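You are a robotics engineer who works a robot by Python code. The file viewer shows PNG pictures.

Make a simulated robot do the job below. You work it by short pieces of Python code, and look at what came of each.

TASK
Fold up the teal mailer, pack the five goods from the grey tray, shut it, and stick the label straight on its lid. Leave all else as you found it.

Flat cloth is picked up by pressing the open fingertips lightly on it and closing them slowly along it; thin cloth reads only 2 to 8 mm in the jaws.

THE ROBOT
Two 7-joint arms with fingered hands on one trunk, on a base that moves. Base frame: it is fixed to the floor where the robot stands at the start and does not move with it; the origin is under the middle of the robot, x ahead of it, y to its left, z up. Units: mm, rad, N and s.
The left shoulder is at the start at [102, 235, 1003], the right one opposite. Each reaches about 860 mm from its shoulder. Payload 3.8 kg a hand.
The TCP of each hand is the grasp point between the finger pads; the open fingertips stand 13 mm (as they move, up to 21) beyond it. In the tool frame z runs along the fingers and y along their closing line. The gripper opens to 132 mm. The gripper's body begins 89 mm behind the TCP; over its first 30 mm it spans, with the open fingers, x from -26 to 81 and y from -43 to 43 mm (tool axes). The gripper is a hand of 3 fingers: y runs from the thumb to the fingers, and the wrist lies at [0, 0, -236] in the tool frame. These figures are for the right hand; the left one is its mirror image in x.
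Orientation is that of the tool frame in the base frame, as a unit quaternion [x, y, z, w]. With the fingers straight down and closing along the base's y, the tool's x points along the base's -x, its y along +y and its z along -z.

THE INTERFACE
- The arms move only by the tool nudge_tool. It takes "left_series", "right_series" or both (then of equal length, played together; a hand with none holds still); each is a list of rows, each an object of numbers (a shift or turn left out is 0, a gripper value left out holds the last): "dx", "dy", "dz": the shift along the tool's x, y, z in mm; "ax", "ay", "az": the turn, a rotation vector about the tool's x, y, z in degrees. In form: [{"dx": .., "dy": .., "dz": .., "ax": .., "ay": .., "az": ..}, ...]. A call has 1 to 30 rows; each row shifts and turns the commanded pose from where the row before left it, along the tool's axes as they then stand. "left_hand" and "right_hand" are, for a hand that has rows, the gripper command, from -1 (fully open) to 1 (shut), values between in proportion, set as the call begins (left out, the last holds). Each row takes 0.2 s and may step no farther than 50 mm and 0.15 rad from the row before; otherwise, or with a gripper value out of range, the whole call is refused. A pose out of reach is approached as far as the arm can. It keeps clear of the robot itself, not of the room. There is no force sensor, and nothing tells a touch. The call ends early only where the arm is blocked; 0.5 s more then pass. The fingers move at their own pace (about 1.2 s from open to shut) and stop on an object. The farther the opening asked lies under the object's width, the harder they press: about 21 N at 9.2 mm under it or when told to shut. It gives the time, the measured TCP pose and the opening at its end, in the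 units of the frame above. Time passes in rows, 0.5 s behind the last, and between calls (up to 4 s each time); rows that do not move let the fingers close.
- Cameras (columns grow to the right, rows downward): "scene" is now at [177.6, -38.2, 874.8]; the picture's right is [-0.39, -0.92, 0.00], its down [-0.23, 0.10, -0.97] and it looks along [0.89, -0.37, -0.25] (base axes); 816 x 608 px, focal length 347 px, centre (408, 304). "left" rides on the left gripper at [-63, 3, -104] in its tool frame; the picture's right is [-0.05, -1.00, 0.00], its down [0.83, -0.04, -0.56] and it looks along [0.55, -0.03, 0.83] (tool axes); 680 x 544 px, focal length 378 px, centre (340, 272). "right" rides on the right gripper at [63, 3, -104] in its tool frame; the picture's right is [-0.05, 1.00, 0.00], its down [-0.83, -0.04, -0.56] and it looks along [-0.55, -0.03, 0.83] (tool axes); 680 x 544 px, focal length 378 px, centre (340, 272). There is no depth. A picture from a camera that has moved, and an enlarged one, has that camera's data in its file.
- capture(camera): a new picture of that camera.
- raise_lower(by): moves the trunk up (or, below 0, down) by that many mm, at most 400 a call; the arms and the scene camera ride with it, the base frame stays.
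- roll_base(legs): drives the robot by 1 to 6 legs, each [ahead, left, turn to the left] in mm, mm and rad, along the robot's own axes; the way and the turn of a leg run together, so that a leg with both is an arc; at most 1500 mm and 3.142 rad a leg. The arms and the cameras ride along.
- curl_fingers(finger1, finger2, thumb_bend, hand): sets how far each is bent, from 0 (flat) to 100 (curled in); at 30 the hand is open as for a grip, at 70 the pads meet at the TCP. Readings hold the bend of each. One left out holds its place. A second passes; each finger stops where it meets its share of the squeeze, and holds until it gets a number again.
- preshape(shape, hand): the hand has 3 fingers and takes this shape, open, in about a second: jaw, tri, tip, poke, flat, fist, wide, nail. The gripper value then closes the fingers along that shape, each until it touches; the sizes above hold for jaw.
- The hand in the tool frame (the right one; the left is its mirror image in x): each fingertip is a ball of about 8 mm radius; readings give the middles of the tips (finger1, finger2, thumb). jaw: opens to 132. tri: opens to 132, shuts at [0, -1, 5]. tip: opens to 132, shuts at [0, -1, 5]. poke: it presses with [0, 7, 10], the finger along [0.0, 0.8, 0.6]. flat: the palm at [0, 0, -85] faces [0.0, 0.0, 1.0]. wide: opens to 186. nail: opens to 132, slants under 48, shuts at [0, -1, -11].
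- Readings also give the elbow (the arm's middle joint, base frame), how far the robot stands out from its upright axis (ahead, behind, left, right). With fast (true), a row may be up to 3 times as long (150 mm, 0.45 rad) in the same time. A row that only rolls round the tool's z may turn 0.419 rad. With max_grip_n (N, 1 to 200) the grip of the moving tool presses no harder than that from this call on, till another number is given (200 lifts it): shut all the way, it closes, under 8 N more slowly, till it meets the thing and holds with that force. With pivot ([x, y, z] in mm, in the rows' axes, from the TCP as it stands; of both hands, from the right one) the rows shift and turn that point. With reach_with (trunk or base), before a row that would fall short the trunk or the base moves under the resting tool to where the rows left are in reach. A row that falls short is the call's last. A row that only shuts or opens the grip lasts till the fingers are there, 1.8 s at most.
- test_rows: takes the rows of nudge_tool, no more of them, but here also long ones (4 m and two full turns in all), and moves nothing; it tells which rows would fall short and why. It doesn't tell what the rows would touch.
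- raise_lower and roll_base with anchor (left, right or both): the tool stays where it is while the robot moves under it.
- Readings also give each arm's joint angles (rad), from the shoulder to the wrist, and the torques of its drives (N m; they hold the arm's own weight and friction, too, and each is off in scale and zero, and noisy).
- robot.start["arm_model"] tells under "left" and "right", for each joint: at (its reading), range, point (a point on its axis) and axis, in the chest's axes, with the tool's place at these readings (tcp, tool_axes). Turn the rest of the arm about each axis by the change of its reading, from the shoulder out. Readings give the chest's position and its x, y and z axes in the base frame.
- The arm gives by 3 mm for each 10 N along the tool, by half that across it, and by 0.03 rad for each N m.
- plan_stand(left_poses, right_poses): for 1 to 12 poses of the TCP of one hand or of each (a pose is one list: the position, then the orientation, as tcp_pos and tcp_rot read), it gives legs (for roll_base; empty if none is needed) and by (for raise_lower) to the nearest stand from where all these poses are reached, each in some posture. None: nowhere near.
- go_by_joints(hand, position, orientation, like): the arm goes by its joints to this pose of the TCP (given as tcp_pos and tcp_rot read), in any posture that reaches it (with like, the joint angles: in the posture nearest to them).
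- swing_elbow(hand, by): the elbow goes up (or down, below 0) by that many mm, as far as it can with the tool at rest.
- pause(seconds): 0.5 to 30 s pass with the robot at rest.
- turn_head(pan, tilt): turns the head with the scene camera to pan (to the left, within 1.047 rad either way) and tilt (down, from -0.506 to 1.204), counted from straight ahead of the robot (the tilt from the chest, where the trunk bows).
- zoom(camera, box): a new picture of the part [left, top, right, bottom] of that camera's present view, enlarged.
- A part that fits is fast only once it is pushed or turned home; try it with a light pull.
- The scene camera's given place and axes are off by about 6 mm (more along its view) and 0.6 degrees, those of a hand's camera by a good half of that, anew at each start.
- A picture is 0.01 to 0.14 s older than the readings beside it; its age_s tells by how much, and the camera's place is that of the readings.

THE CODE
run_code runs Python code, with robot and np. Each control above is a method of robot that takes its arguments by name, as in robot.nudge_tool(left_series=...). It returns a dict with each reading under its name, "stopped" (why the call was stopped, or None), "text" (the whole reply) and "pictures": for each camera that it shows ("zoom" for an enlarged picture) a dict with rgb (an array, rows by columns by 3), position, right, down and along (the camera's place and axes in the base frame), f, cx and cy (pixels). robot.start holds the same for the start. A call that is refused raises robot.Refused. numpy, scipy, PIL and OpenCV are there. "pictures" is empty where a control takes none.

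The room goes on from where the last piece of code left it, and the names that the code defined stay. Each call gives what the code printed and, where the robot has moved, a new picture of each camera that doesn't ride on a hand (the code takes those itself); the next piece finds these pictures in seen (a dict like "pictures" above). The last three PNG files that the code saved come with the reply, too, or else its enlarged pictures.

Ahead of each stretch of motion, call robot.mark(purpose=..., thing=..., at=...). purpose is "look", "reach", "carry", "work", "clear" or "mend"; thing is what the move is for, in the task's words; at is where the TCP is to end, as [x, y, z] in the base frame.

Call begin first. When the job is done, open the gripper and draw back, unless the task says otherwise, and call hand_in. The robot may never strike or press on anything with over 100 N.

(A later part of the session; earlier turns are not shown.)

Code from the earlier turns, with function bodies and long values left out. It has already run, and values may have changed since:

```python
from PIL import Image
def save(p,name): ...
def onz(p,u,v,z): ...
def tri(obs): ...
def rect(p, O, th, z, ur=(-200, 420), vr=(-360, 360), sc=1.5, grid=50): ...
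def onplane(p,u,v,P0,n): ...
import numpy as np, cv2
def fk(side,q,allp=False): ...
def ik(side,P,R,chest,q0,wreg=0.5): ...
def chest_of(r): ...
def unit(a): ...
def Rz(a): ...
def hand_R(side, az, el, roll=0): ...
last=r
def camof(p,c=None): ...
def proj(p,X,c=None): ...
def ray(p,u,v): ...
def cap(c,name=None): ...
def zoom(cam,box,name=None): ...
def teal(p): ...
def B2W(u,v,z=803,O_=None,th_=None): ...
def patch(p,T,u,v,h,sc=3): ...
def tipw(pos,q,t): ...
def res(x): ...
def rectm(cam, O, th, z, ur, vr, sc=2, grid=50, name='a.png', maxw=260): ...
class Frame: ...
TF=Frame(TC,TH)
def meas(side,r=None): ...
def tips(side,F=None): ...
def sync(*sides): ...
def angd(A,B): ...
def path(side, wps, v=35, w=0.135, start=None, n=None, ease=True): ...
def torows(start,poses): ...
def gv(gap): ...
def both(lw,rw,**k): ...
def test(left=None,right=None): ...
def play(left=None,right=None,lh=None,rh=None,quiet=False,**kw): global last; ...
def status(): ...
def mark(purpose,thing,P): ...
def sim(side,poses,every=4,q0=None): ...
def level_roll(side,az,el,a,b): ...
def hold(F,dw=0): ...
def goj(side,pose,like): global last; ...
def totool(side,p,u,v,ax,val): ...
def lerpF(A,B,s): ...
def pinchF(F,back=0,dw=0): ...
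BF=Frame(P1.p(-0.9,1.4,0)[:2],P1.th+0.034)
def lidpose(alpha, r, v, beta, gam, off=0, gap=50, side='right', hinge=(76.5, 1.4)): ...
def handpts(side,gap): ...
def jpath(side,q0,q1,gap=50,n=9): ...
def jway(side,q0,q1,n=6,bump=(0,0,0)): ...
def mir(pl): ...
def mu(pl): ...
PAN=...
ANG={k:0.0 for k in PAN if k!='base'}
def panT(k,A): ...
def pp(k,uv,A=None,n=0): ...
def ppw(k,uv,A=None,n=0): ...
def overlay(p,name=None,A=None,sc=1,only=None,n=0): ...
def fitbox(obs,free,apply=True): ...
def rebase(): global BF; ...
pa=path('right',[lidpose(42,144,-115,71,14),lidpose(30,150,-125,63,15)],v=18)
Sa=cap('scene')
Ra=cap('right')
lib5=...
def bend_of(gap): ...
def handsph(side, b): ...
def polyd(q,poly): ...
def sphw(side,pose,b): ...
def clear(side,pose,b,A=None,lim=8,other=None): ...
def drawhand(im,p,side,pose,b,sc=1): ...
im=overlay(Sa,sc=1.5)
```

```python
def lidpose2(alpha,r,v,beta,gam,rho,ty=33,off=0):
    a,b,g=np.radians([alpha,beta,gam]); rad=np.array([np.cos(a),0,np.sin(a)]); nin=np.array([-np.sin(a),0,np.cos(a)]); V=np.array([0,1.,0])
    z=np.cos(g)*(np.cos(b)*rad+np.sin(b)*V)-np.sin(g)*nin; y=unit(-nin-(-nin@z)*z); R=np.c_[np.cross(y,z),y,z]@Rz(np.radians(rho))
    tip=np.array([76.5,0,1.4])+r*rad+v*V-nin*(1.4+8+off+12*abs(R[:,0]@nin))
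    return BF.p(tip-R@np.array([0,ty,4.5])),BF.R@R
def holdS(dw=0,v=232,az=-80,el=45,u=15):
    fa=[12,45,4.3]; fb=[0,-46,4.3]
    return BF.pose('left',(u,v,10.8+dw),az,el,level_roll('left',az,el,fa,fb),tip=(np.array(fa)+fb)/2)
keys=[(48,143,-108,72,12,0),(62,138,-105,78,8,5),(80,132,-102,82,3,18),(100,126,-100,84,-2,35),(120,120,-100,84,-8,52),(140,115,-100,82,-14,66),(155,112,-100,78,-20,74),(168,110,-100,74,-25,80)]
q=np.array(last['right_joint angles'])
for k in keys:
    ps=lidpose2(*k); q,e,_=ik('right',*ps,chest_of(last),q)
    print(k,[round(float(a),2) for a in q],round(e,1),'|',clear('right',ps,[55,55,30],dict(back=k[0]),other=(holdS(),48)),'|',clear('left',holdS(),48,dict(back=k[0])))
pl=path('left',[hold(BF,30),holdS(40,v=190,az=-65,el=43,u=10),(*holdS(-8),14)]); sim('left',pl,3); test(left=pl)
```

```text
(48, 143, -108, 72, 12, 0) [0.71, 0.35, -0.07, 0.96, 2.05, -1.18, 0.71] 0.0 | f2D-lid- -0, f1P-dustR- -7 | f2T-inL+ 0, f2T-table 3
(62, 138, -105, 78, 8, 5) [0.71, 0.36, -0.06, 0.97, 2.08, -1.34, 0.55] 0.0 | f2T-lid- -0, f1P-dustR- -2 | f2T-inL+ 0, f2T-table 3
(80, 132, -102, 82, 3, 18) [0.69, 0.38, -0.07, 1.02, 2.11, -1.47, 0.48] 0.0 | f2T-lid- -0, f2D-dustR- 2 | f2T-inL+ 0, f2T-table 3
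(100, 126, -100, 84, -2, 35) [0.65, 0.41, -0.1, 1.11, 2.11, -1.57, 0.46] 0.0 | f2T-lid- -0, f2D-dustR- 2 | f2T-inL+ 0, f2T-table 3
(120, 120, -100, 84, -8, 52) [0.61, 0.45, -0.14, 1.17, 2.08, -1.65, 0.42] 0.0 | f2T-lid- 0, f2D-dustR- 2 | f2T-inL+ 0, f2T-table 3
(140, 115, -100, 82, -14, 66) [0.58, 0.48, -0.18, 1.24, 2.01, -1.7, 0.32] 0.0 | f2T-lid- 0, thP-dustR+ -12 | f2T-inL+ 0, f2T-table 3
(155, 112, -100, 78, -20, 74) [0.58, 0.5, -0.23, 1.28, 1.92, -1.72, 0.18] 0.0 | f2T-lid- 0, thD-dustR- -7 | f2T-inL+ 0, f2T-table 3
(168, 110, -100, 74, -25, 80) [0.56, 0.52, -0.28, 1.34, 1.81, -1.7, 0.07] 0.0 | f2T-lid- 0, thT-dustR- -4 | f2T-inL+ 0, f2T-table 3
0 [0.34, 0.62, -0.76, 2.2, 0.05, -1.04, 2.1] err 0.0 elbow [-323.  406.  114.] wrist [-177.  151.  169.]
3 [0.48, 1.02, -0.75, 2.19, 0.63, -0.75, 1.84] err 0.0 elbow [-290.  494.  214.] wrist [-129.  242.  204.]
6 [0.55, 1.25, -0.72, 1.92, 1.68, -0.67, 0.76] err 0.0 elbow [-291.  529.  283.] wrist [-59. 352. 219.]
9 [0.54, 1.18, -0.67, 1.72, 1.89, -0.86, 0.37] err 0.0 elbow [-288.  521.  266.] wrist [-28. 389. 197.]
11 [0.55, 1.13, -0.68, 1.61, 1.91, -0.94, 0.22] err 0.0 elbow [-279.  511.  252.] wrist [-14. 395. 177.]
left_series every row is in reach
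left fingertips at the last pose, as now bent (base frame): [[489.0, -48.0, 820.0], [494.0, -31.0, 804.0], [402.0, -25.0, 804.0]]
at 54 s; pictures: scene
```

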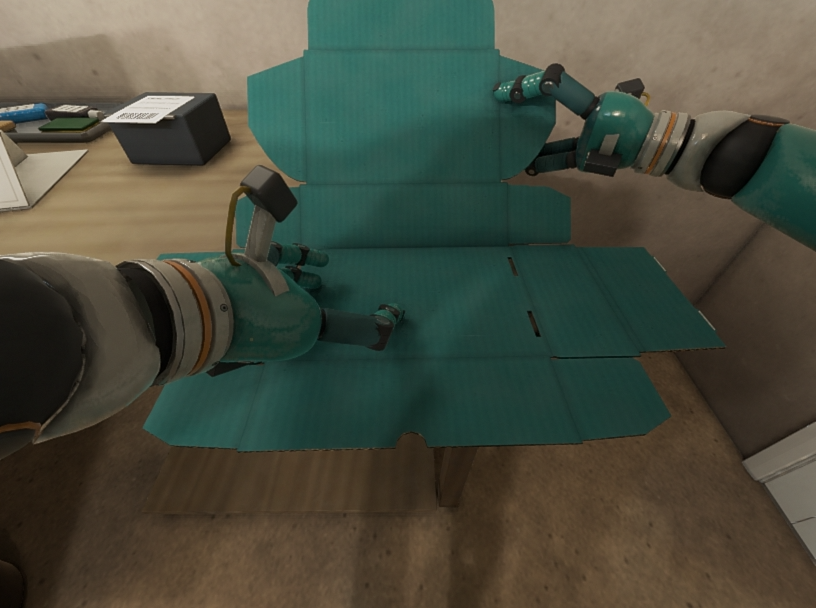

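```python
keys=[(50,135,-100,76,2,85),(65,130,-98,80,0,85),(85,124,-96,84,-2,85),(105,118,-95,86,-6,85),(125,114,-95,86,-11,85),(145,110,-95,86,-17,85),(158,108,-95,86,-22,85),(168,106,-95,86,-26,85)]
pre=[lidpose(32,148,-190,66,12),lidpose2(40,140,-205,72,6,60,8,10),lidpose2(42,137,-160,75,3,85,8,6)]
pr=path('right',[(*pre[0],25),pre[1],pre[2],lidpose2(46,135,-105,76,2,85,8,2)])
for i,ps in enumerate(pr): print(i,BF.inv(ps[0]).round(0),clear('right',ps,55 if i<4 else 70,dict(back=52)))
q=np.array(last['right_joint angles'])
q=sim('right',pr,4)
for k in keys:
    ps=lidpose2(*k,8); q,e,_=ik('right',*ps,chest_of(last),q)
    print(k,[round(float(a),2) for a in q],round(e,1),'|',clear('right',ps,70,dict(back=k[0]),other=(holdS(),48)))
pa=path('right',[lidpose2(*k,8) for k in keys],v=22,start=pr[-1]); print(len(pa)); test(right=pr+pa)
for i,ps in enumerate(pl): print(i,clear('left',ps,48,dict(back=52)))
```

```text
0 [ 195. -136.   99.] thT-lid- 8, thD-dustR- -9
1 [ 191. -164.  100.] thD-dustR- -8
2 [ 190. -184.  101.] thT-dustR- -6
3 [ 191. -192.  100.] thT-dustR- 2
4 [ 193. -198.   97.] 
5 [ 195. -202.   93.] 
6 [ 197. -206.   88.] 
7 [ 199. -209.   83.] 
8 [ 201. -210.   78.] 
9 [ 203. -211.   76.] 
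10 [ 205. -210.   75.] 
11 [ 204. -199.   76.] 
12 [ 203. -182.   77.] 
13 [ 200. -161.   78.] 
14 [ 195. -130.   84.] 
15 [ 191. -111.   88.] 
0 [0.75, 0.37, -0.09, 0.87, 2.03, -1.05, 1.0] err 0.0 elbow [-217. -328.  153.] wrist [  77. -341.   98.]
4 [1.04, 0.44, -0.05, 0.19, 2.14, -1.45, 0.85] err 0.6 elbow [-153. -328.  231.] wrist [  95. -413.   88.]
8 [1.02, 0.48, -0.39, 0.19, 2.48, -1.44, 1.31] err 28.4 elbow [-157. -331.  227.] wrist [  88. -420.   79.]
12 [1.04, 0.46, -0.63, 0.19, 2.7, -1.44, 1.78] err 39.0 elbow [-153. -318.  225.] wrist [  95. -395.   77.]
15 [1.09, 0.37, -0.78, 0.19, 2.84, -1.43, 1.78] err 28.4 elbow [-146. -286.  224.] wrist [ 108. -334.   74.]
(50, 135, -100, 76, 2, 85) [1.09, 0.37, -0.78, 0.19, 2.84, -1.46, 1.71] 23.1 | f2D-lid- -1, f2P-dustR- -2
(65, 130, -98, 80, 0, 85) [1.11, 0.38, -0.82, 0.19, 2.84, -1.59, 1.47] 14.0 | f2D-lid- -0, f2M-dustR- -0
(85, 124, -96, 84, -2, 85) [1.03, 0.51, -0.81, 0.52, 2.76, -1.55, 1.21] 0.0 | f2T-lid- -0, f2M-dustR- 0
(105, 118, -95, 86, -6, 85) [0.91, 0.63, -0.78, 0.85, 2.67, -1.47, 0.95] 0.0 | f2T-lid- -0, f2D-dustR- 1
(125, 114, -95, 86, -11, 85) [0.84, 0.69, -0.75, 1.05, 2.55, -1.43, 0.66] 0.0 | f2T-lid- -0, f2D-dustR- 2
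(145, 110, -95, 86, -17, 85) [0.77, 0.75, -0.74, 1.24, 2.39, -1.35, 0.4] 0.0 | f2T-lid- -0, f2D-dustR- 3
(158, 108, -95, 86, -22, 85) [0.72, 0.8, -0.74, 1.37, 2.26, -1.26, 0.27] 0.0 | f2T-lid- -1, f2D-dustR- 3
(168, 106, -95, 86, -26, 85) [0.69, 0.83, -0.74, 1.47, 2.15, -1.17, 0.18] 0.0 | f2T-lid- -1, f2D-dustR- 4
18
right_series right hand would fall short: row 5, 6, 7, 8, 9, 10, 11, 12, 13, 14, 15, 16, 17, 18 (row 5: the arm is stretched; short by 9.0 mm and 0.14 rad; another posture of the arm reaches the last pose; with reach_with the robot looks for a place from which the rows are in reach)
right fingertips at the last pose, as now bent (base frame): [[364.0, -335.0, 851.0], [360.0, -345.0, 830.0], [296.0, -333.0, 850.0]]
0 
1 
2 
3 
4 
5 
6 
7 
8 
9 
10 thT-inL+ -0, thT-table 2
11 f2T-inL+ -8, f2T-table -5
at 54 s; pictures: scene
```

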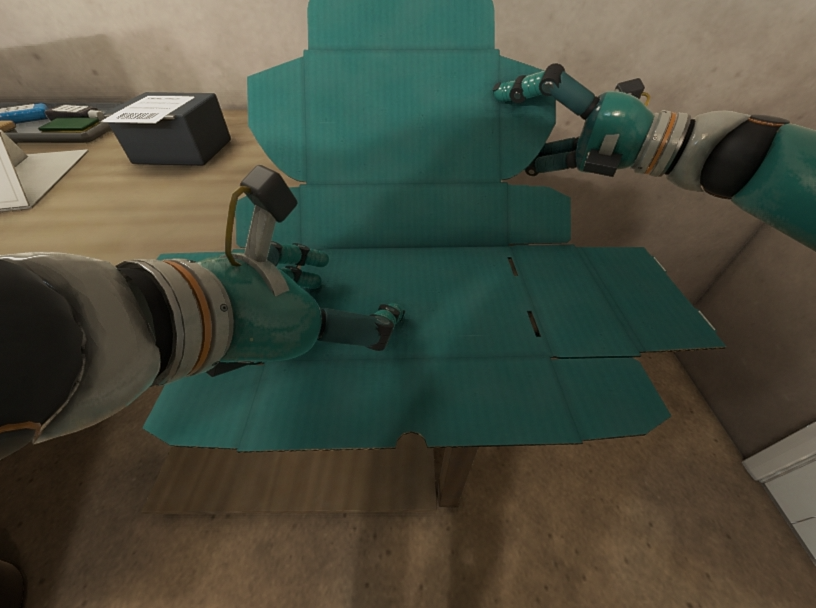

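```python
keys=[(50,138,-140,70,22,80,8,12),(65,134,-130,76,16,82,8,10),(80,128,-112,82,7,85,8,5),(95,122,-97,86,-1,85,8,0),(110,118,-95,86,-6,85,8,0),(127,114,-95,86,-11,85,8,0),(145,110,-95,86,-17,85,8,0),(158,108,-95,86,-22,85,8,0),(168,106,-95,86,-26,85,8,0)]
pre=[lidpose(37,145,-150,64,16),lidpose(38,142,-195,64,19),lidpose2(47,138,-202,67,22,50,8,12),lidpose2(46,138,-170,69,22,75,8,12)]
pr=path('right',[(*pre[0],25),(*pre[1],25),pre[2],pre[3],(*lidpose2(*keys[0]),20)])
for i,ps in enumerate(pr): print(i,BF.inv(ps[0]).round(0),clear('right',ps,55 if i<4 else 70,dict(back=52)))
q=sim('right',pr,4)
for k in keys:
    ps=lidpose2(*k); q,e,_=ik('right',*ps,chest_of(last),q)
    print(k,[round(float(a),2) for a in q],round(e,1),'|',clear('right',ps,70,dict(back=k[0]),other=(holdS(),48)))
pa=path('right',[lidpose2(*k) for k in keys],v=22,start=pr[-1]); print(len(pa)); test(right=pr+pa)
```

```text
0 [ 188. -130.  104.] thT-lid+ 0, thT-dustR+ -8
1 [ 179. -149.  109.] thT-dustR+ 3
2 [ 176. -177.  109.] thT-dustR+ 4
3 [ 177. -191.  109.] thT-dustR+ 3
4 [ 179. -197.  107.] 
5 [ 182. -201.  103.] 
6 [ 184. -204.   99.] 
7 [ 187. -206.   94.] 
8 [ 190. -207.   91.] 
9 [ 193. -205.   89.] 
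10 [ 195. -197.   87.] 
11 [ 197. -186.   86.] 
12 [ 197. -174.   85.] 
13 [ 194. -156.   90.] 
14 [ 192. -146.   93.] f2M-dustR- 6
0 [0.71, 0.37, -0.09, 0.96, 2.02, -1.01, 1.0] err 0.0 elbow [-227. -329.  144.] wrist [  69. -334.  101.]
4 [0.67, 0.47, -0.05, 0.95, 2.07, -1.09, 1.09] err 0.0 elbow [-239. -363.  150.] wrist [  55. -398.  107.]
8 [0.75, 0.47, -0.08, 0.75, 2.15, -1.16, 1.46] err 0.0 elbow [-218. -358.  166.] wrist [  67. -408.   89.]
12 [0.79, 0.45, -0.16, 0.73, 2.17, -1.11, 1.95] err 0.0 elbow [-208. -347.  170.] wrist [  79. -379.   90.]
14 [0.76, 0.43, -0.18, 0.83, 2.16, -1.05, 2.0] err 0.0 elbow [-216. -341.  159.] wrist [  76. -352.   92.]
(50, 138, -140, 70, 22, 80, 8, 12) [0.76, 0.43, -0.18, 0.83, 2.16, -1.05, 2.0] 0.0 | f2M-dustR- 3
(65, 134, -130, 76, 16, 82, 8, 10) [0.77, 0.42, -0.14, 0.8, 2.2, -1.25, 1.74] 0.0 | f2M-dustR- 2
(80, 128, -112, 82, 7, 85, 8, 5) [0.82, 0.41, -0.16, 0.76, 2.19, -1.45, 1.52] 0.0 | f2D-lid- 5, f2M-dustR- 1
(95, 122, -97, 86, -1, 85, 8, 0) [0.8, 0.42, -0.19, 0.84, 2.15, -1.56, 1.3] 0.0 | f2D-lid- -0, f2D-dustR- -0
(110, 118, -95, 86, -6, 85, 8, 0) [0.76, 0.43, -0.19, 0.93, 2.11, -1.62, 1.08] 0.0 | f2T-lid- -0, f2D-dustR- 1
(127, 114, -95, 86, -11, 85, 8, 0) [0.7, 0.45, -0.2, 1.07, 2.04, -1.65, 0.84] 0.0 | f2T-lid- -0, f2D-dustR- 2
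(145, 110, -95, 86, -17, 85, 8, 0) [0.63, 0.48, -0.22, 1.23, 1.93, -1.63, 0.59] 0.0 | f2T-lid- -0, f2D-dustR- 3
(158, 108, -95, 86, -22, 85, 8, 0) [0.57, 0.5, -0.24, 1.36, 1.82, -1.58, 0.43] 0.0 | f2T-lid- -1, f2D-dustR- 3
(168, 106, -95, 86, -26, 85, 8, 0) [0.52, 0.52, -0.26, 1.46, 1.72, -1.52, 0.32] 0.0 | f2T-lid- -1, f2D-dustR- 4
19
right_series every row is in reach
right fingertips at the last pose, as now bent (base frame): [[364.0, -336.0, 852.0], [360.0, -345.0, 830.0], [296.0, -333.0, 850.0]]
at 54 s; pictures: scene
```

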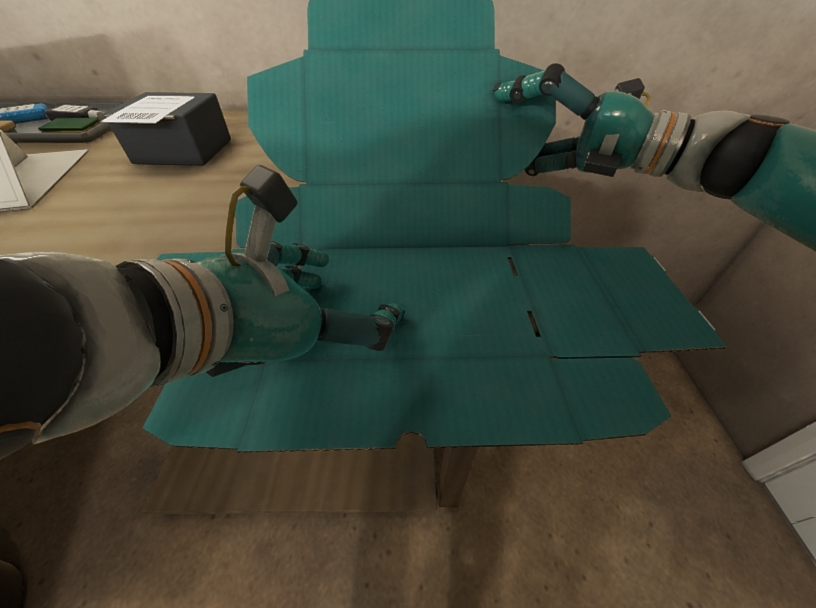

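```python
pl=path('left',[hold(BF,30),holdS(40,v=190,az=-65,el=43,u=10),(*holdS(-9),14)])
mark('reach','back wall and lid of the teal mailer',pr[-1][0])
play(pl[:4],pr[:4],quiet=True)
Sb=cap('scene'); ANG.update(back=52); overlay(Sb,'b.png')
play(pl[4:],pr[4:],rh=1)
Sa=cap('scene'); overlay(Sa,'a.png',sc=1.25);
```

```text
left tcp [ 13.7 228.1  19.5] meas-cmd [-1.3 -2.7 10.4] [-1.   0.3  0.2] gap 74.3 q [0.64, 1.19, -0.82, 1.62, 2.03, -0.87, 0.19] tq [2.8, 10.6, -1.8, -2.8, -2.8, -0.3, -0.4]
   tips [[59.1, 221.3, 28.6], [58.7, 236.8, 11.1], [-31.6, 221.2, 12.4]]
right tcp [ 190.8 -147.6   94.5] meas-cmd [-0.9 -1.4  1.6] [ 0.1  0.1 -0. ] gap 0.0 q [0.76, 0.43, -0.19, 0.83, 2.17, -1.05, 2.0] tq [14.2, 5.8, 2.5, 5.0, 0.8, -0.2, -0.0]
   tips [[200.3, -148.5, 85.7], [182.8, -139.1, 99.6], [191.5, -145.6, 94.9]]
  >> left joints allow a turn about the tool's z of: [3.142, -3.316]
  >> right joints allow a turn about the tool's z of: [1.047, -5.061]
at 59 s; pictures: scene, b.png, a.png
```

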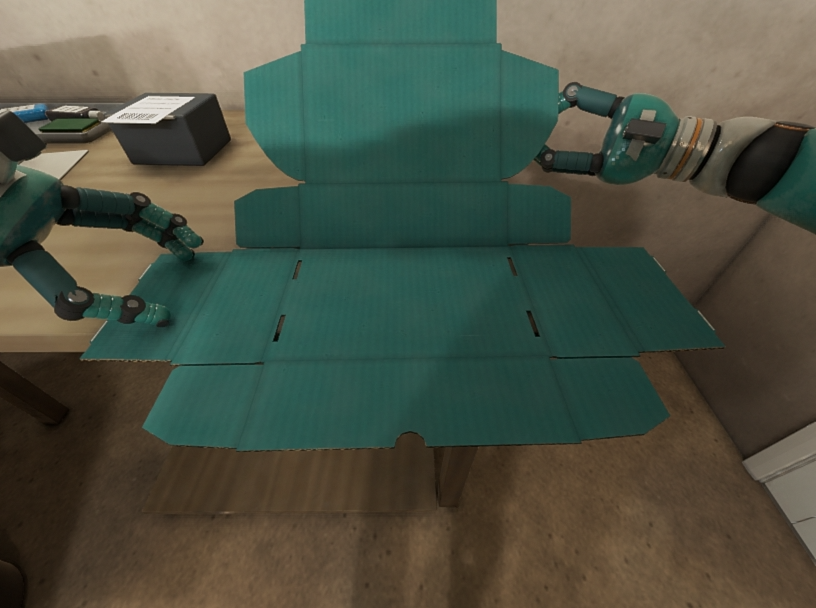

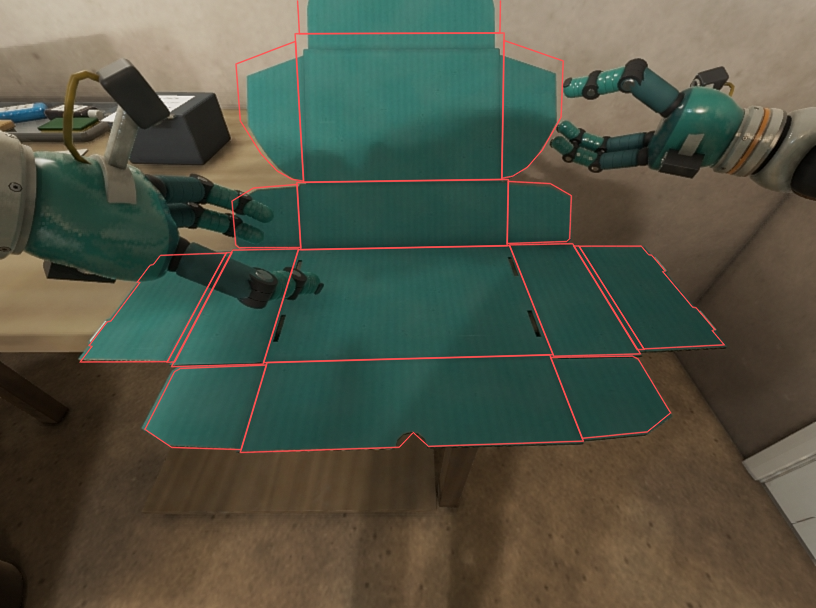

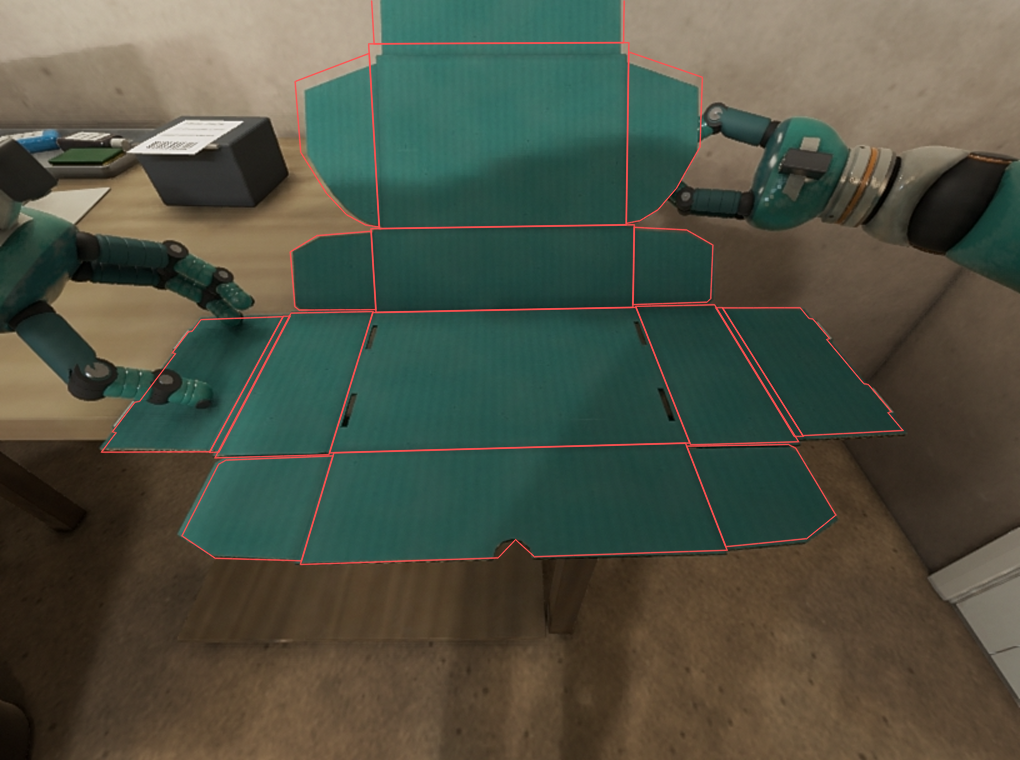

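```python
pa=path('right',[lidpose2(*k) for k in keys[1:7]],v=22)
mark('work','back wall of the teal mailer',lidpose2(*keys[-1])[0])
play(right=pa)
Sa=cap('scene'); Ra=cap('right'); La=cap('left'); ANG.update(back=145); overlay(Sa,'a.png'); overlay(La,'b.png'); overlay(Ra,'c.png');
```

```text
left tcp [ 13.5 227.9  19.4] meas-cmd [-1.4 -2.8 10.3] [-1.1  0.3  0.1] gap 73.4 q [0.63, 1.19, -0.82, 1.62, 2.03, -0.87, 0.19] tq [2.3, 11.3, -1.3, -2.5, -2.8, 0.0, -0.2]
   tips [[58.9, 221.1, 28.5], [58.6, 236.6, 11.1], [-31.8, 221.1, 12.2]]
right tcp [ -6.3 -99.2  88.3] meas-cmd [1.2 0.8 1.8] [ 0.5 -0.5 -0.1] gap 0.0 q [0.63, 0.48, -0.22, 1.22, 1.93, -1.63, 0.58] tq [9.9, 5.6, 1.5, 3.7, -0.3, -0.4, -0.1]
   tips [[0.4, -92.0, 96.7], [-10.8, -99.0, 76.5], [-8.5, -97.2, 88.2]]
  >> right joints allow a turn about the tool's z of: [2.793, -3.491]
at 65 s; pictures: scene, a.png, b.png, c.png
```

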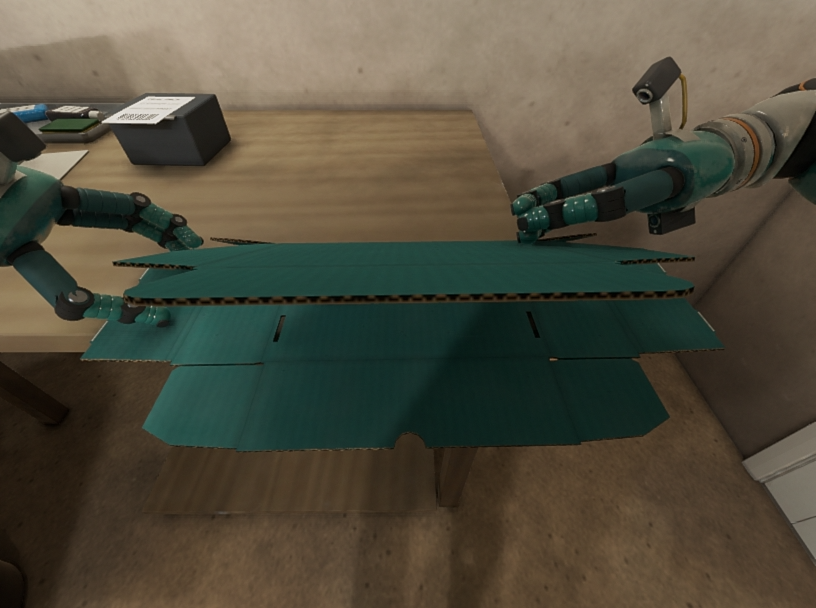

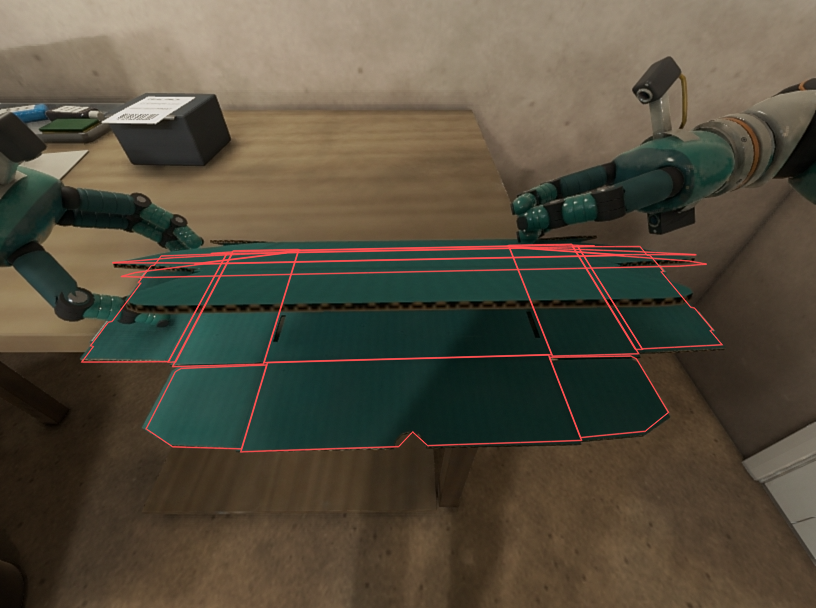

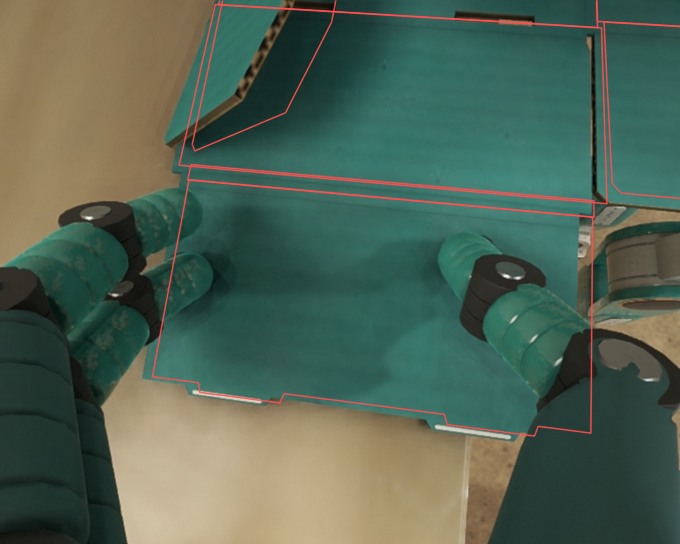

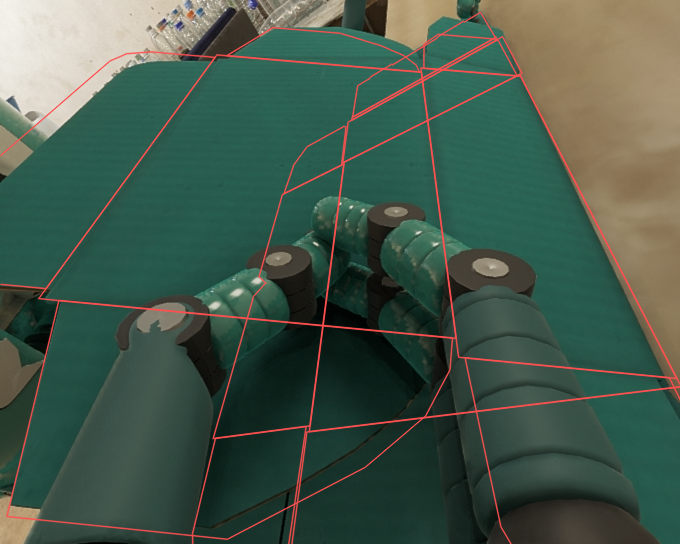

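```python
k2=[(156,95,-93,86,-22,85,8,0),(171,82,-92,86,-28,85,8,0)]
pa=path('right',[lidpose2(*k) for k in k2],v=12)
play(right=pa+[pa[-1]]*3)
Sa=cap('scene'); La=cap('left'); ANG.update(back=171); overlay(Sa,'a.png'); overlay(La,'b.png');
```

```text
left tcp [ 14.1 227.3  19.3] meas-cmd [-0.8 -3.4 10.2] [-0.9  0.4  0.1] gap 73.6 q [0.64, 1.18, -0.82, 1.61, 2.04, -0.88, 0.18] tq [2.0, 10.7, -1.9, -1.8, -2.6, -0.8, -0.3]
   tips [[59.6, 220.4, 28.3], [60.7, 235.9, 11.0], [-30.0, 220.7, 12.6]]
right tcp [-11.1 -95.2  51.2] meas-cmd [-2.4  1.7 14.6] [ 0.4 -1.1  0.2] gap 0.0 q [0.58, 0.51, -0.28, 1.42, 1.69, -1.5, 0.27] tq [1.7, 8.3, -1.6, -4.8, -6.7, 1.8, 0.1]
   tips [[-9.2, -86.0, 60.2], [-18.5, -100.6, 40.6], [-17.3, -92.0, 49.8]]
  >> right joints allow a turn about the tool's z of: [2.793, -3.142]
at 70 s; pictures: scene, a.png, b.png
```

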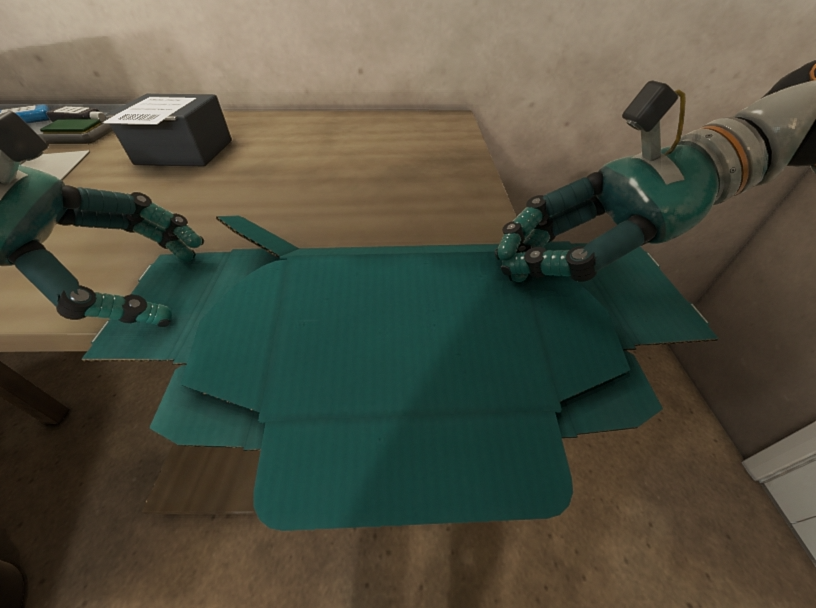

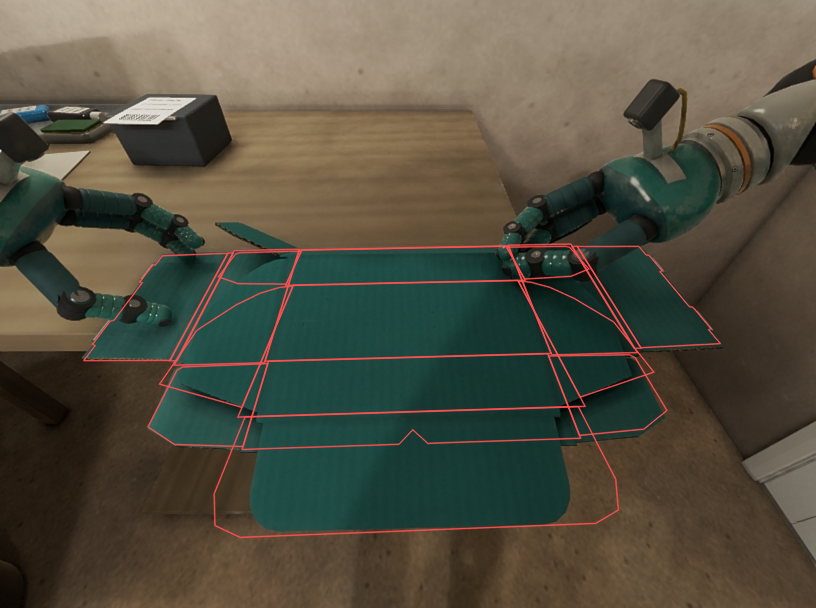

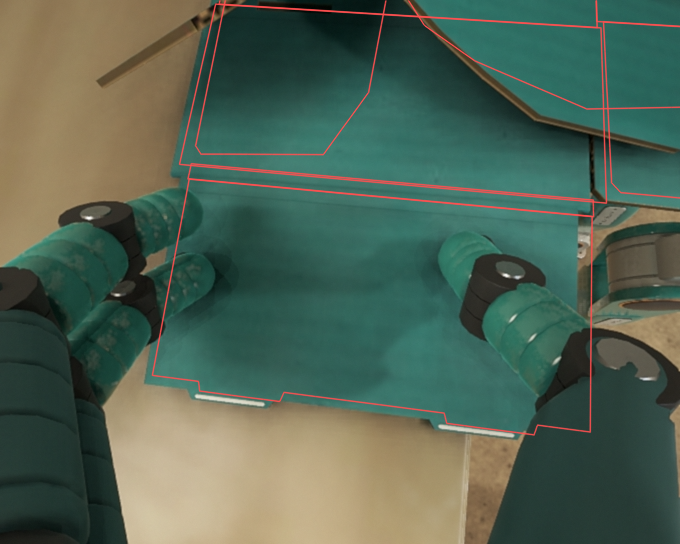

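```python
kb=[(152,100,-94,86,-20,85,8,0),(127,114,-95,86,-11,85,8,0),(110,118,-95,86,-6,85,8,0),(95,122,-97,86,-1,85,8,0),(80,128,-112,82,7,85,8,5),(65,134,-130,76,16,82,8,10)]
pa=path('right',[lidpose2(*k) for k in kb],v=22)
mark('work','back wall of the teal mailer',pa[-1][0])
play(right=pa)
Sa=cap('scene'); La=cap('left'); Ra=cap('right'); ANG.update(back=65); overlay(Sa,'a.png',sc=1.25); overlay(La,'b.png'); overlay(Ra,'c.png');
```

```text
left tcp [ 15.4 228.1  19.4] meas-cmd [ 0.5 -2.7 10.3] [-0.9  0.2  0.1] gap 73.7 q [0.63, 1.2, -0.82, 1.62, 2.03, -0.87, 0.19] tq [3.4, 10.6, -1.3, -2.6, -2.5, 0.0, -0.3]
   tips [[60.8, 221.2, 28.6], [61.5, 236.9, 10.9], [-29.8, 221.5, 12.7]]
right tcp [ 161.5 -136.2  115.8] meas-cmd [-0.3 -0.4 -1.1] [ 0.4 -0.1  0.3] gap 0.0 q [0.78, 0.42, -0.14, 0.78, 2.21, -1.26, 1.73] tq [14.3, 5.4, 2.3, 5.2, 0.8, -0.2, -0.0]
   tips [[173.1, -135.0, 109.5], [152.1, -130.0, 120.8], [162.9, -134.0, 118.0]]
  >> right joints allow a turn about the tool's z of: [1.396, -4.712]
at 77 s; pictures: scene, a.png, b.png, c.png
```

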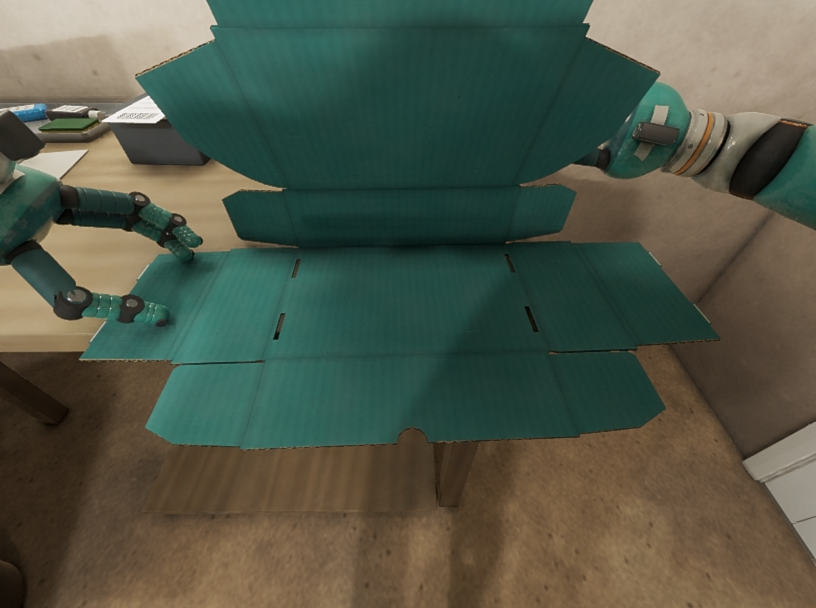

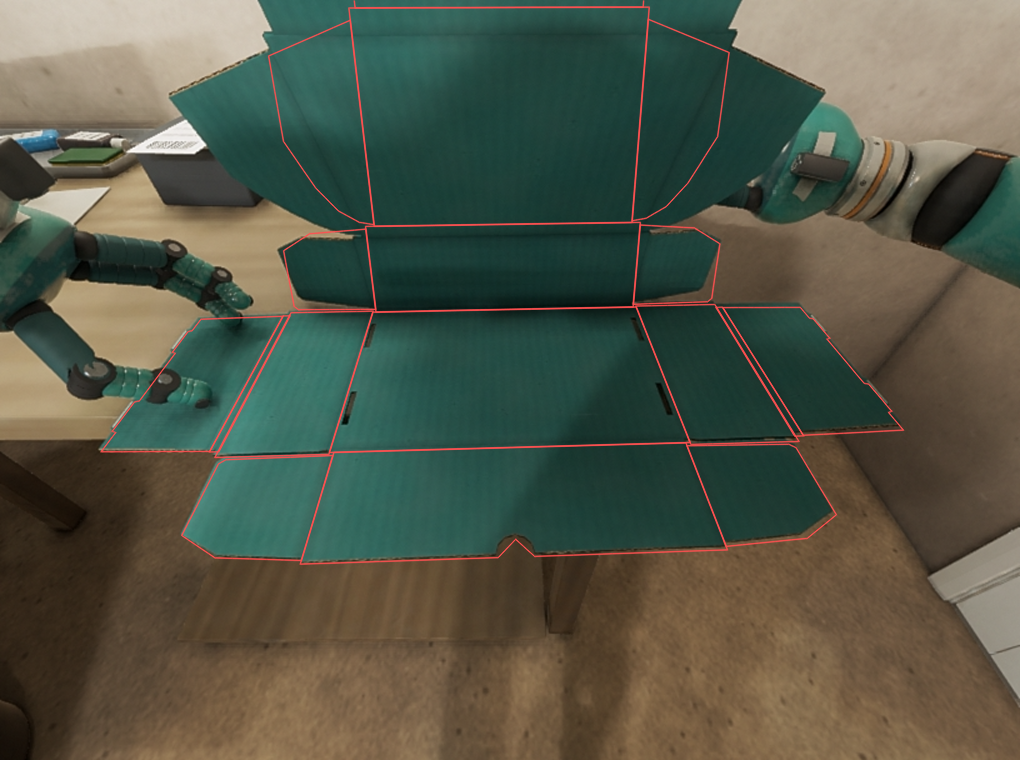

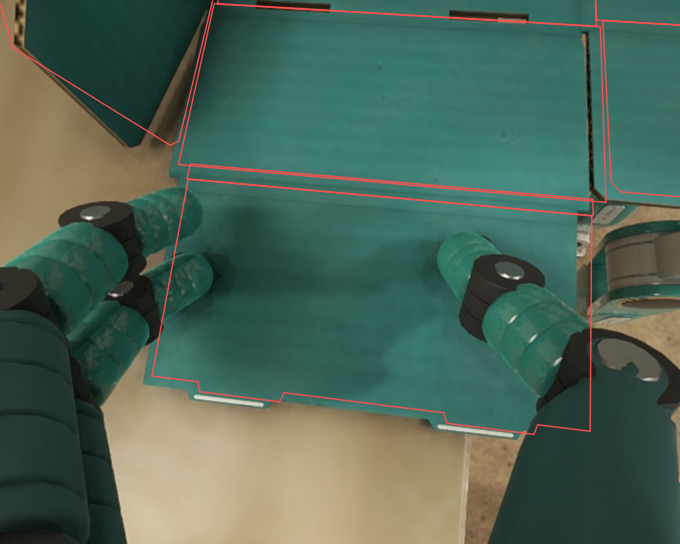

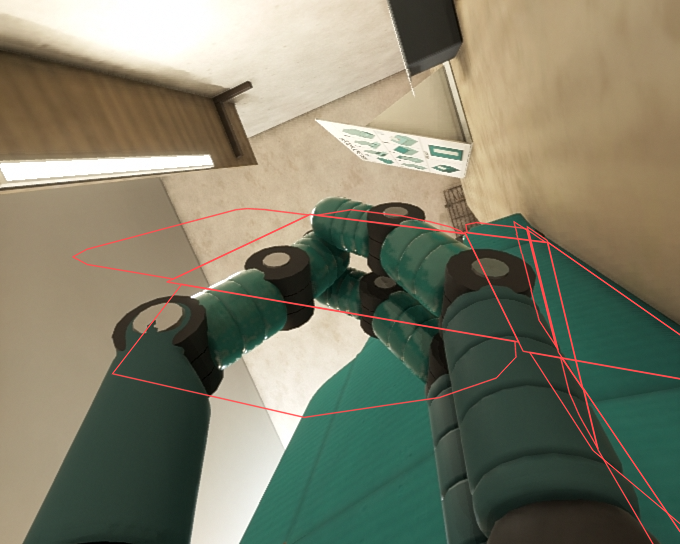

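```python
Sa=cap('scene'); ANG.update(back=85,lid=25,earBL=-15,earBR=-15)
fitbox([(Sa,'base',(40.5,-114.3),(509.5,262)),(Sa,'base',(-40.5,-114.3),(531,319)),(Sa,'base',(40.5,114.3),(296.5,268)),(Sa,'base',(-40.5,114.3),(279,326)),(Sa,'front',(-149.5,117.3),(242,449)),(Sa,'front',(-149.5,-117.3),(579,436)),
 (Sa,'back',(149.7,-110),(520,185)),(Sa,'back',(149.7,110),(284,187)),(Sa,'lid',(299.3,110),(211,27)),(Sa,'lid',(299.3,-110),(588,23)),(Sa,'dustR',(270.5,-173.5),(660,70)),(Sa,'dustL',(270.5,173.5),(136,74)),
 (Sa,'earBL',(131,189.5),(223,200)),(Sa,'earBL',(83,189.5),(237,235)),(Sa,'earBR',(131,-189.5),(577,194)),(Sa,'earBR',(83,-189.5),(565,229))],['du','dv','dth','back','lid','dustR','dustL','earBL','earBR'])
overlay(Sa,'a.png',sc=1.25); overlay(cap('left'),'b.png'); overlay(cap('right'),'c.png');
```

```text
{'du': 2.5, 'dv': 1.2, 'dth': 0.3, 'back': 91.7, 'lid': 23.9, 'dustR': 0.0, 'dustL': -0.6, 'earBL': -13.7, 'earBR': -12.4} res [ 0.4  0.9  0.4 -0.3 -0.2  0.   0.5 -0.1 -2.3 -1.1  1.5 -1.1 -7.2  1.1
  6.1  3.1  0.2 -1.2  1.2  0.9  0.1 -0.  -1.1 -0.3 -0.3 -0.6  2.   2.
  0.5 -0.4 -2.2  1.9]
at 81 s; pictures: a.png, b.png, c.png
```

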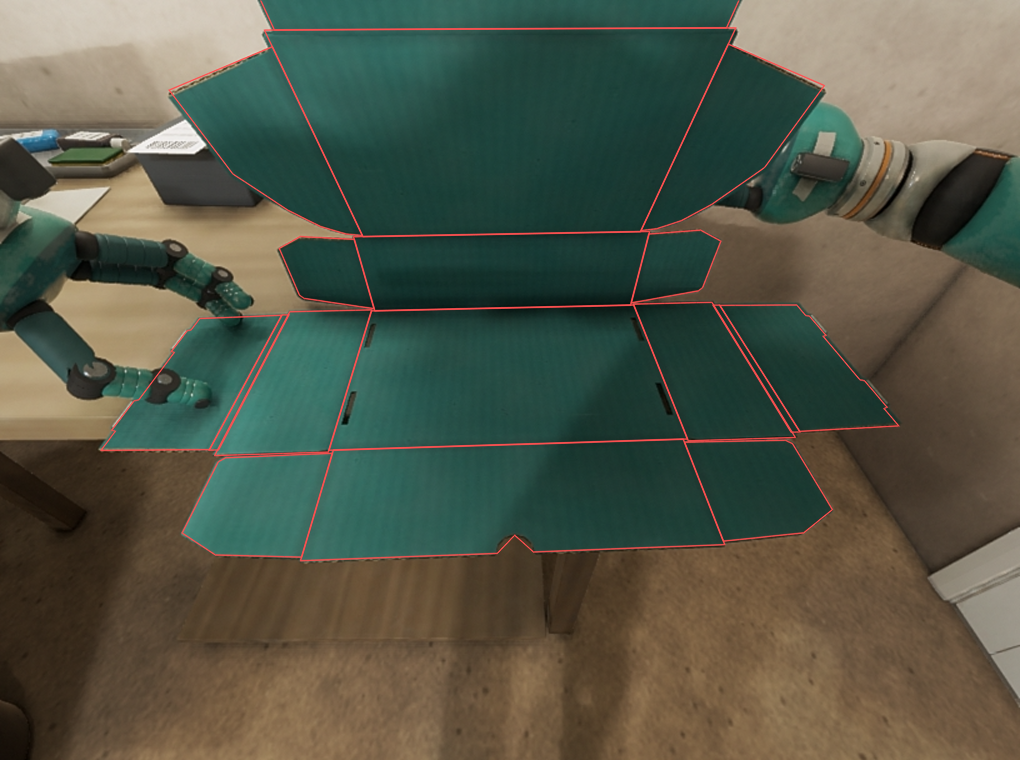

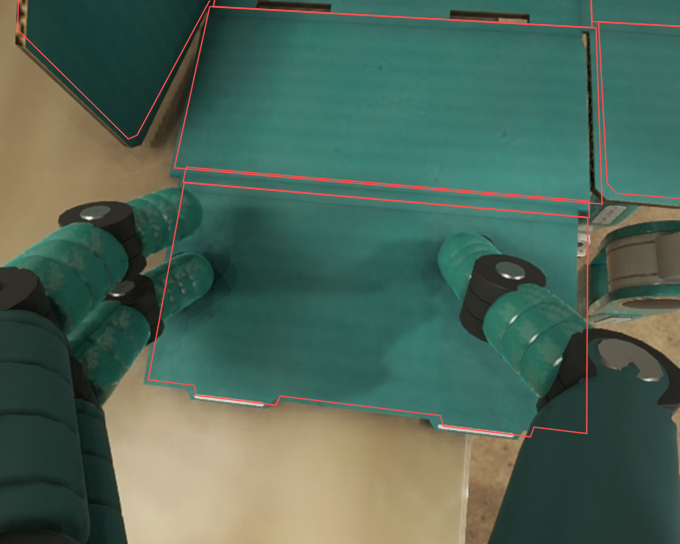

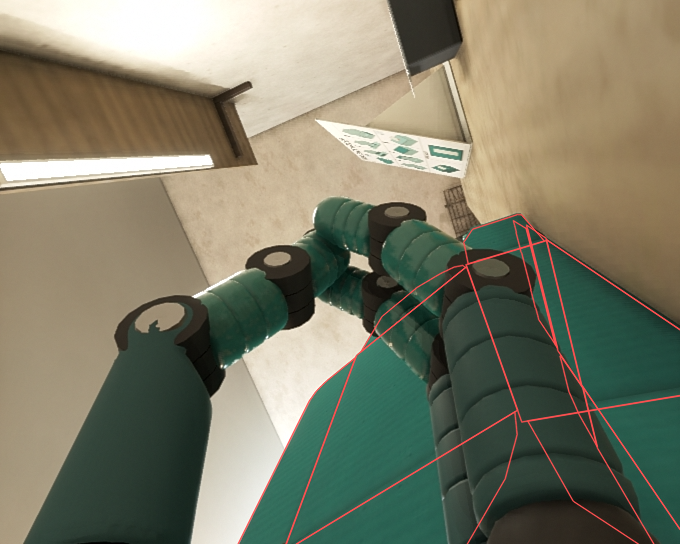

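```python
rebase()
def cpose(roll,v=-100,du=0,az=82,el=0,w=58): return BF.pose('right',(86+du,v,w),az,el,roll,tip=(-12,45.5,4.3))
rw=[BF.pose('right',(150,-190,112),72,0,95),cpose(62,-212,14,78),cpose(42,-195,8,80),(*cpose(40,-102,4,82),22)]
pr=path('right',rw)
for i,ps in enumerate(pr): print(i,BF.inv(ps[0]).round(0),clear('right',ps,70 if i<2 else 48))
sim('right',pr,5)
for roll,lid in((50,20),(70,-2),(92,-25)): print(roll,clear('right',cpose(roll),48,dict(lid=lid,back=90,earBR=5)))
pa=path('right',[cpose(50),cpose(92)],w=0.09,start=pr[-1]); test(right=pr+pa)
```

```text
0 [ 158. -153.  116.] 
1 [ 155. -180.  113.] 
2 [ 147. -192.  111.] 
3 [ 134. -199.  110.] 
4 [ 118. -205.  108.] 
5 [ 103. -210.  106.] 
6 [  91. -213.  104.] 
7 [  82. -213.  102.] 
8 [  74. -206.   99.] 
9 [  68. -195.   97.] f2T-earBR- 0, thT-dustR+ 8
10 [  65. -182.   97.] f2D-earBR- -7, thT-dustR+ 6
11 [  63. -164.   97.] f2D-earBR+ -9
12 [  61. -142.   97.] f2M-earBR+ -10
13 [  62. -117.   96.] f2T-back- 5, f2P-earBR+ -12
14 [  63. -102.   96.] f2D-back- 4, f2P-earBR+ -11
0 [0.79, 0.44, -0.14, 0.76, 2.2, -1.29, 1.68] err 0.0 elbow [-212. -345.  169.] wrist [  78. -375.   98.]
5 [0.7, 0.55, -0.09, 0.85, 2.15, -1.47, 1.12] err 0.0 elbow [-241. -384.  165.] wrist [  47. -440.  105.]
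10 [0.59, 0.51, -0.06, 1.03, 2.08, -1.48, 0.67] err 0.0 elbow [-268. -378.  140.] wrist [  26. -415.   97.]
14 [0.58, 0.4, -0.13, 1.15, 2.01, -1.35, 0.7] err 0.0 elbow [-268. -347.  124.] wrist [  30. -337.   97.]
50 f2D-back- -2, thT-lid+ 7, f2P-earBR+ -11
70 f2D-back- -3, thT-lid+ 3, f2P-earBR- -11, thD-dustR+ 5
92 f2D-back- -4, thT-lid+ -0, f2P-earBR- -8, thD-dustR+ 0
right_series every row is in reach
right fingertips at the last pose, as now bent (base frame): [[469.0, -375.0, 902.0], [446.0, -369.0, 905.0], [458.0, -373.0, 906.0]]
at 83 s; pictures: scene
```

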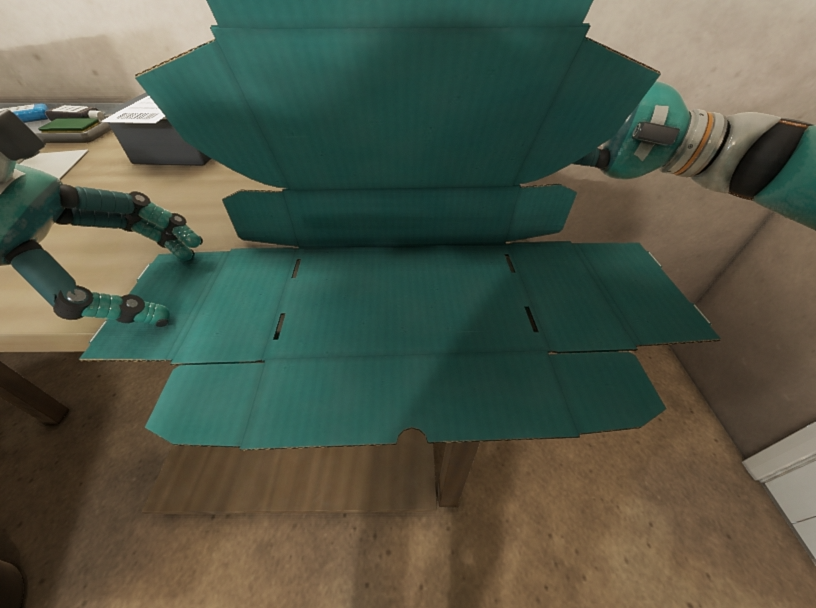

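```python
rw=[BF.pose('right',(150,-190,112),72,0,95),cpose(55,-214,30,78),cpose(30,-197,24,80),(*cpose(30,-160,20,82),25),(*cpose(38,-102,6,82),22)]
pr=path('right',rw)
for i,ps in enumerate(pr): print(i,BF.inv(ps[0]).round(0),clear('right',ps,70 if i<2 else 48))
mark('mend','lid crease of the teal mailer',cpose(92,du=2)[0])
play(right=pr,rh=gv(75),quiet=True)
Sb=cap('scene','b.png')
pa=path('right',[cpose(50,du=2),cpose(93,du=3)],w=0.1)
play(right=pa)
Sa=cap('scene'); ANG.update(lid=-25,back=90,earBR=8); overlay(Sa,'a.png',sc=1.25); overlay(cap('right'),'c.png');
```

```text
0 [ 157. -153.  116.] 
1 [ 154. -181.  113.] 
2 [ 147. -193.  111.] 
3 [ 137. -199.  109.] 
4 [ 127. -205.  108.] 
5 [ 116. -209.  106.] 
6 [ 107. -213.  104.] 
7 [  99. -215.  102.] 
8 [  91. -214.   99.] 
9 [  83. -208.   94.] 
10 [  77. -199.   91.] 
11 [  75. -181.   91.] f2D-earBR- 8
12 [  72. -155.   91.] f2M-earBR- 1
13 [  68. -133.   92.] f2P-earBR- -7
14 [  65. -112.   94.] f2P-earBR- -11
15 [  63. -102.   95.] f2D-back- 6, f2P-earBR+ -11
left tcp [ 14.1 227.4  20.3] meas-cmd [ 0.5 -2.1 11.2] [-0.8  0.2 -0.6] gap 75.5 q [0.64, 1.19, -0.82, 1.61, 2.04, -0.88, 0.18] tq [2.3, 10.0, -1.3, -1.8, -2.3, -0.0, 0.1]
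   tips [[59.4, 219.8, 29.5], [61.5, 234.4, 11.0], [-32.3, 221.3, 13.5]]
right tcp [ 104.5 -105.6  102.4] meas-cmd [ 1.8  0.7 -0.4] [-0.1 -0.4  0.3] gap 75.7 q [0.76, 0.42, -0.21, 0.88, 2.11, -1.38, 1.51] tq [13.2, 4.7, 2.0, 5.1, 1.0, -0.4, 0.2]
   tips [[115.2, -102.2, 57.4], [91.1, -98.4, 57.2], [107.4, -101.4, 149.6]]
  >> right joints allow a turn about the tool's z of: [1.571, -4.538]
at 90 s; pictures: scene, b.png, a.png, c.png
```

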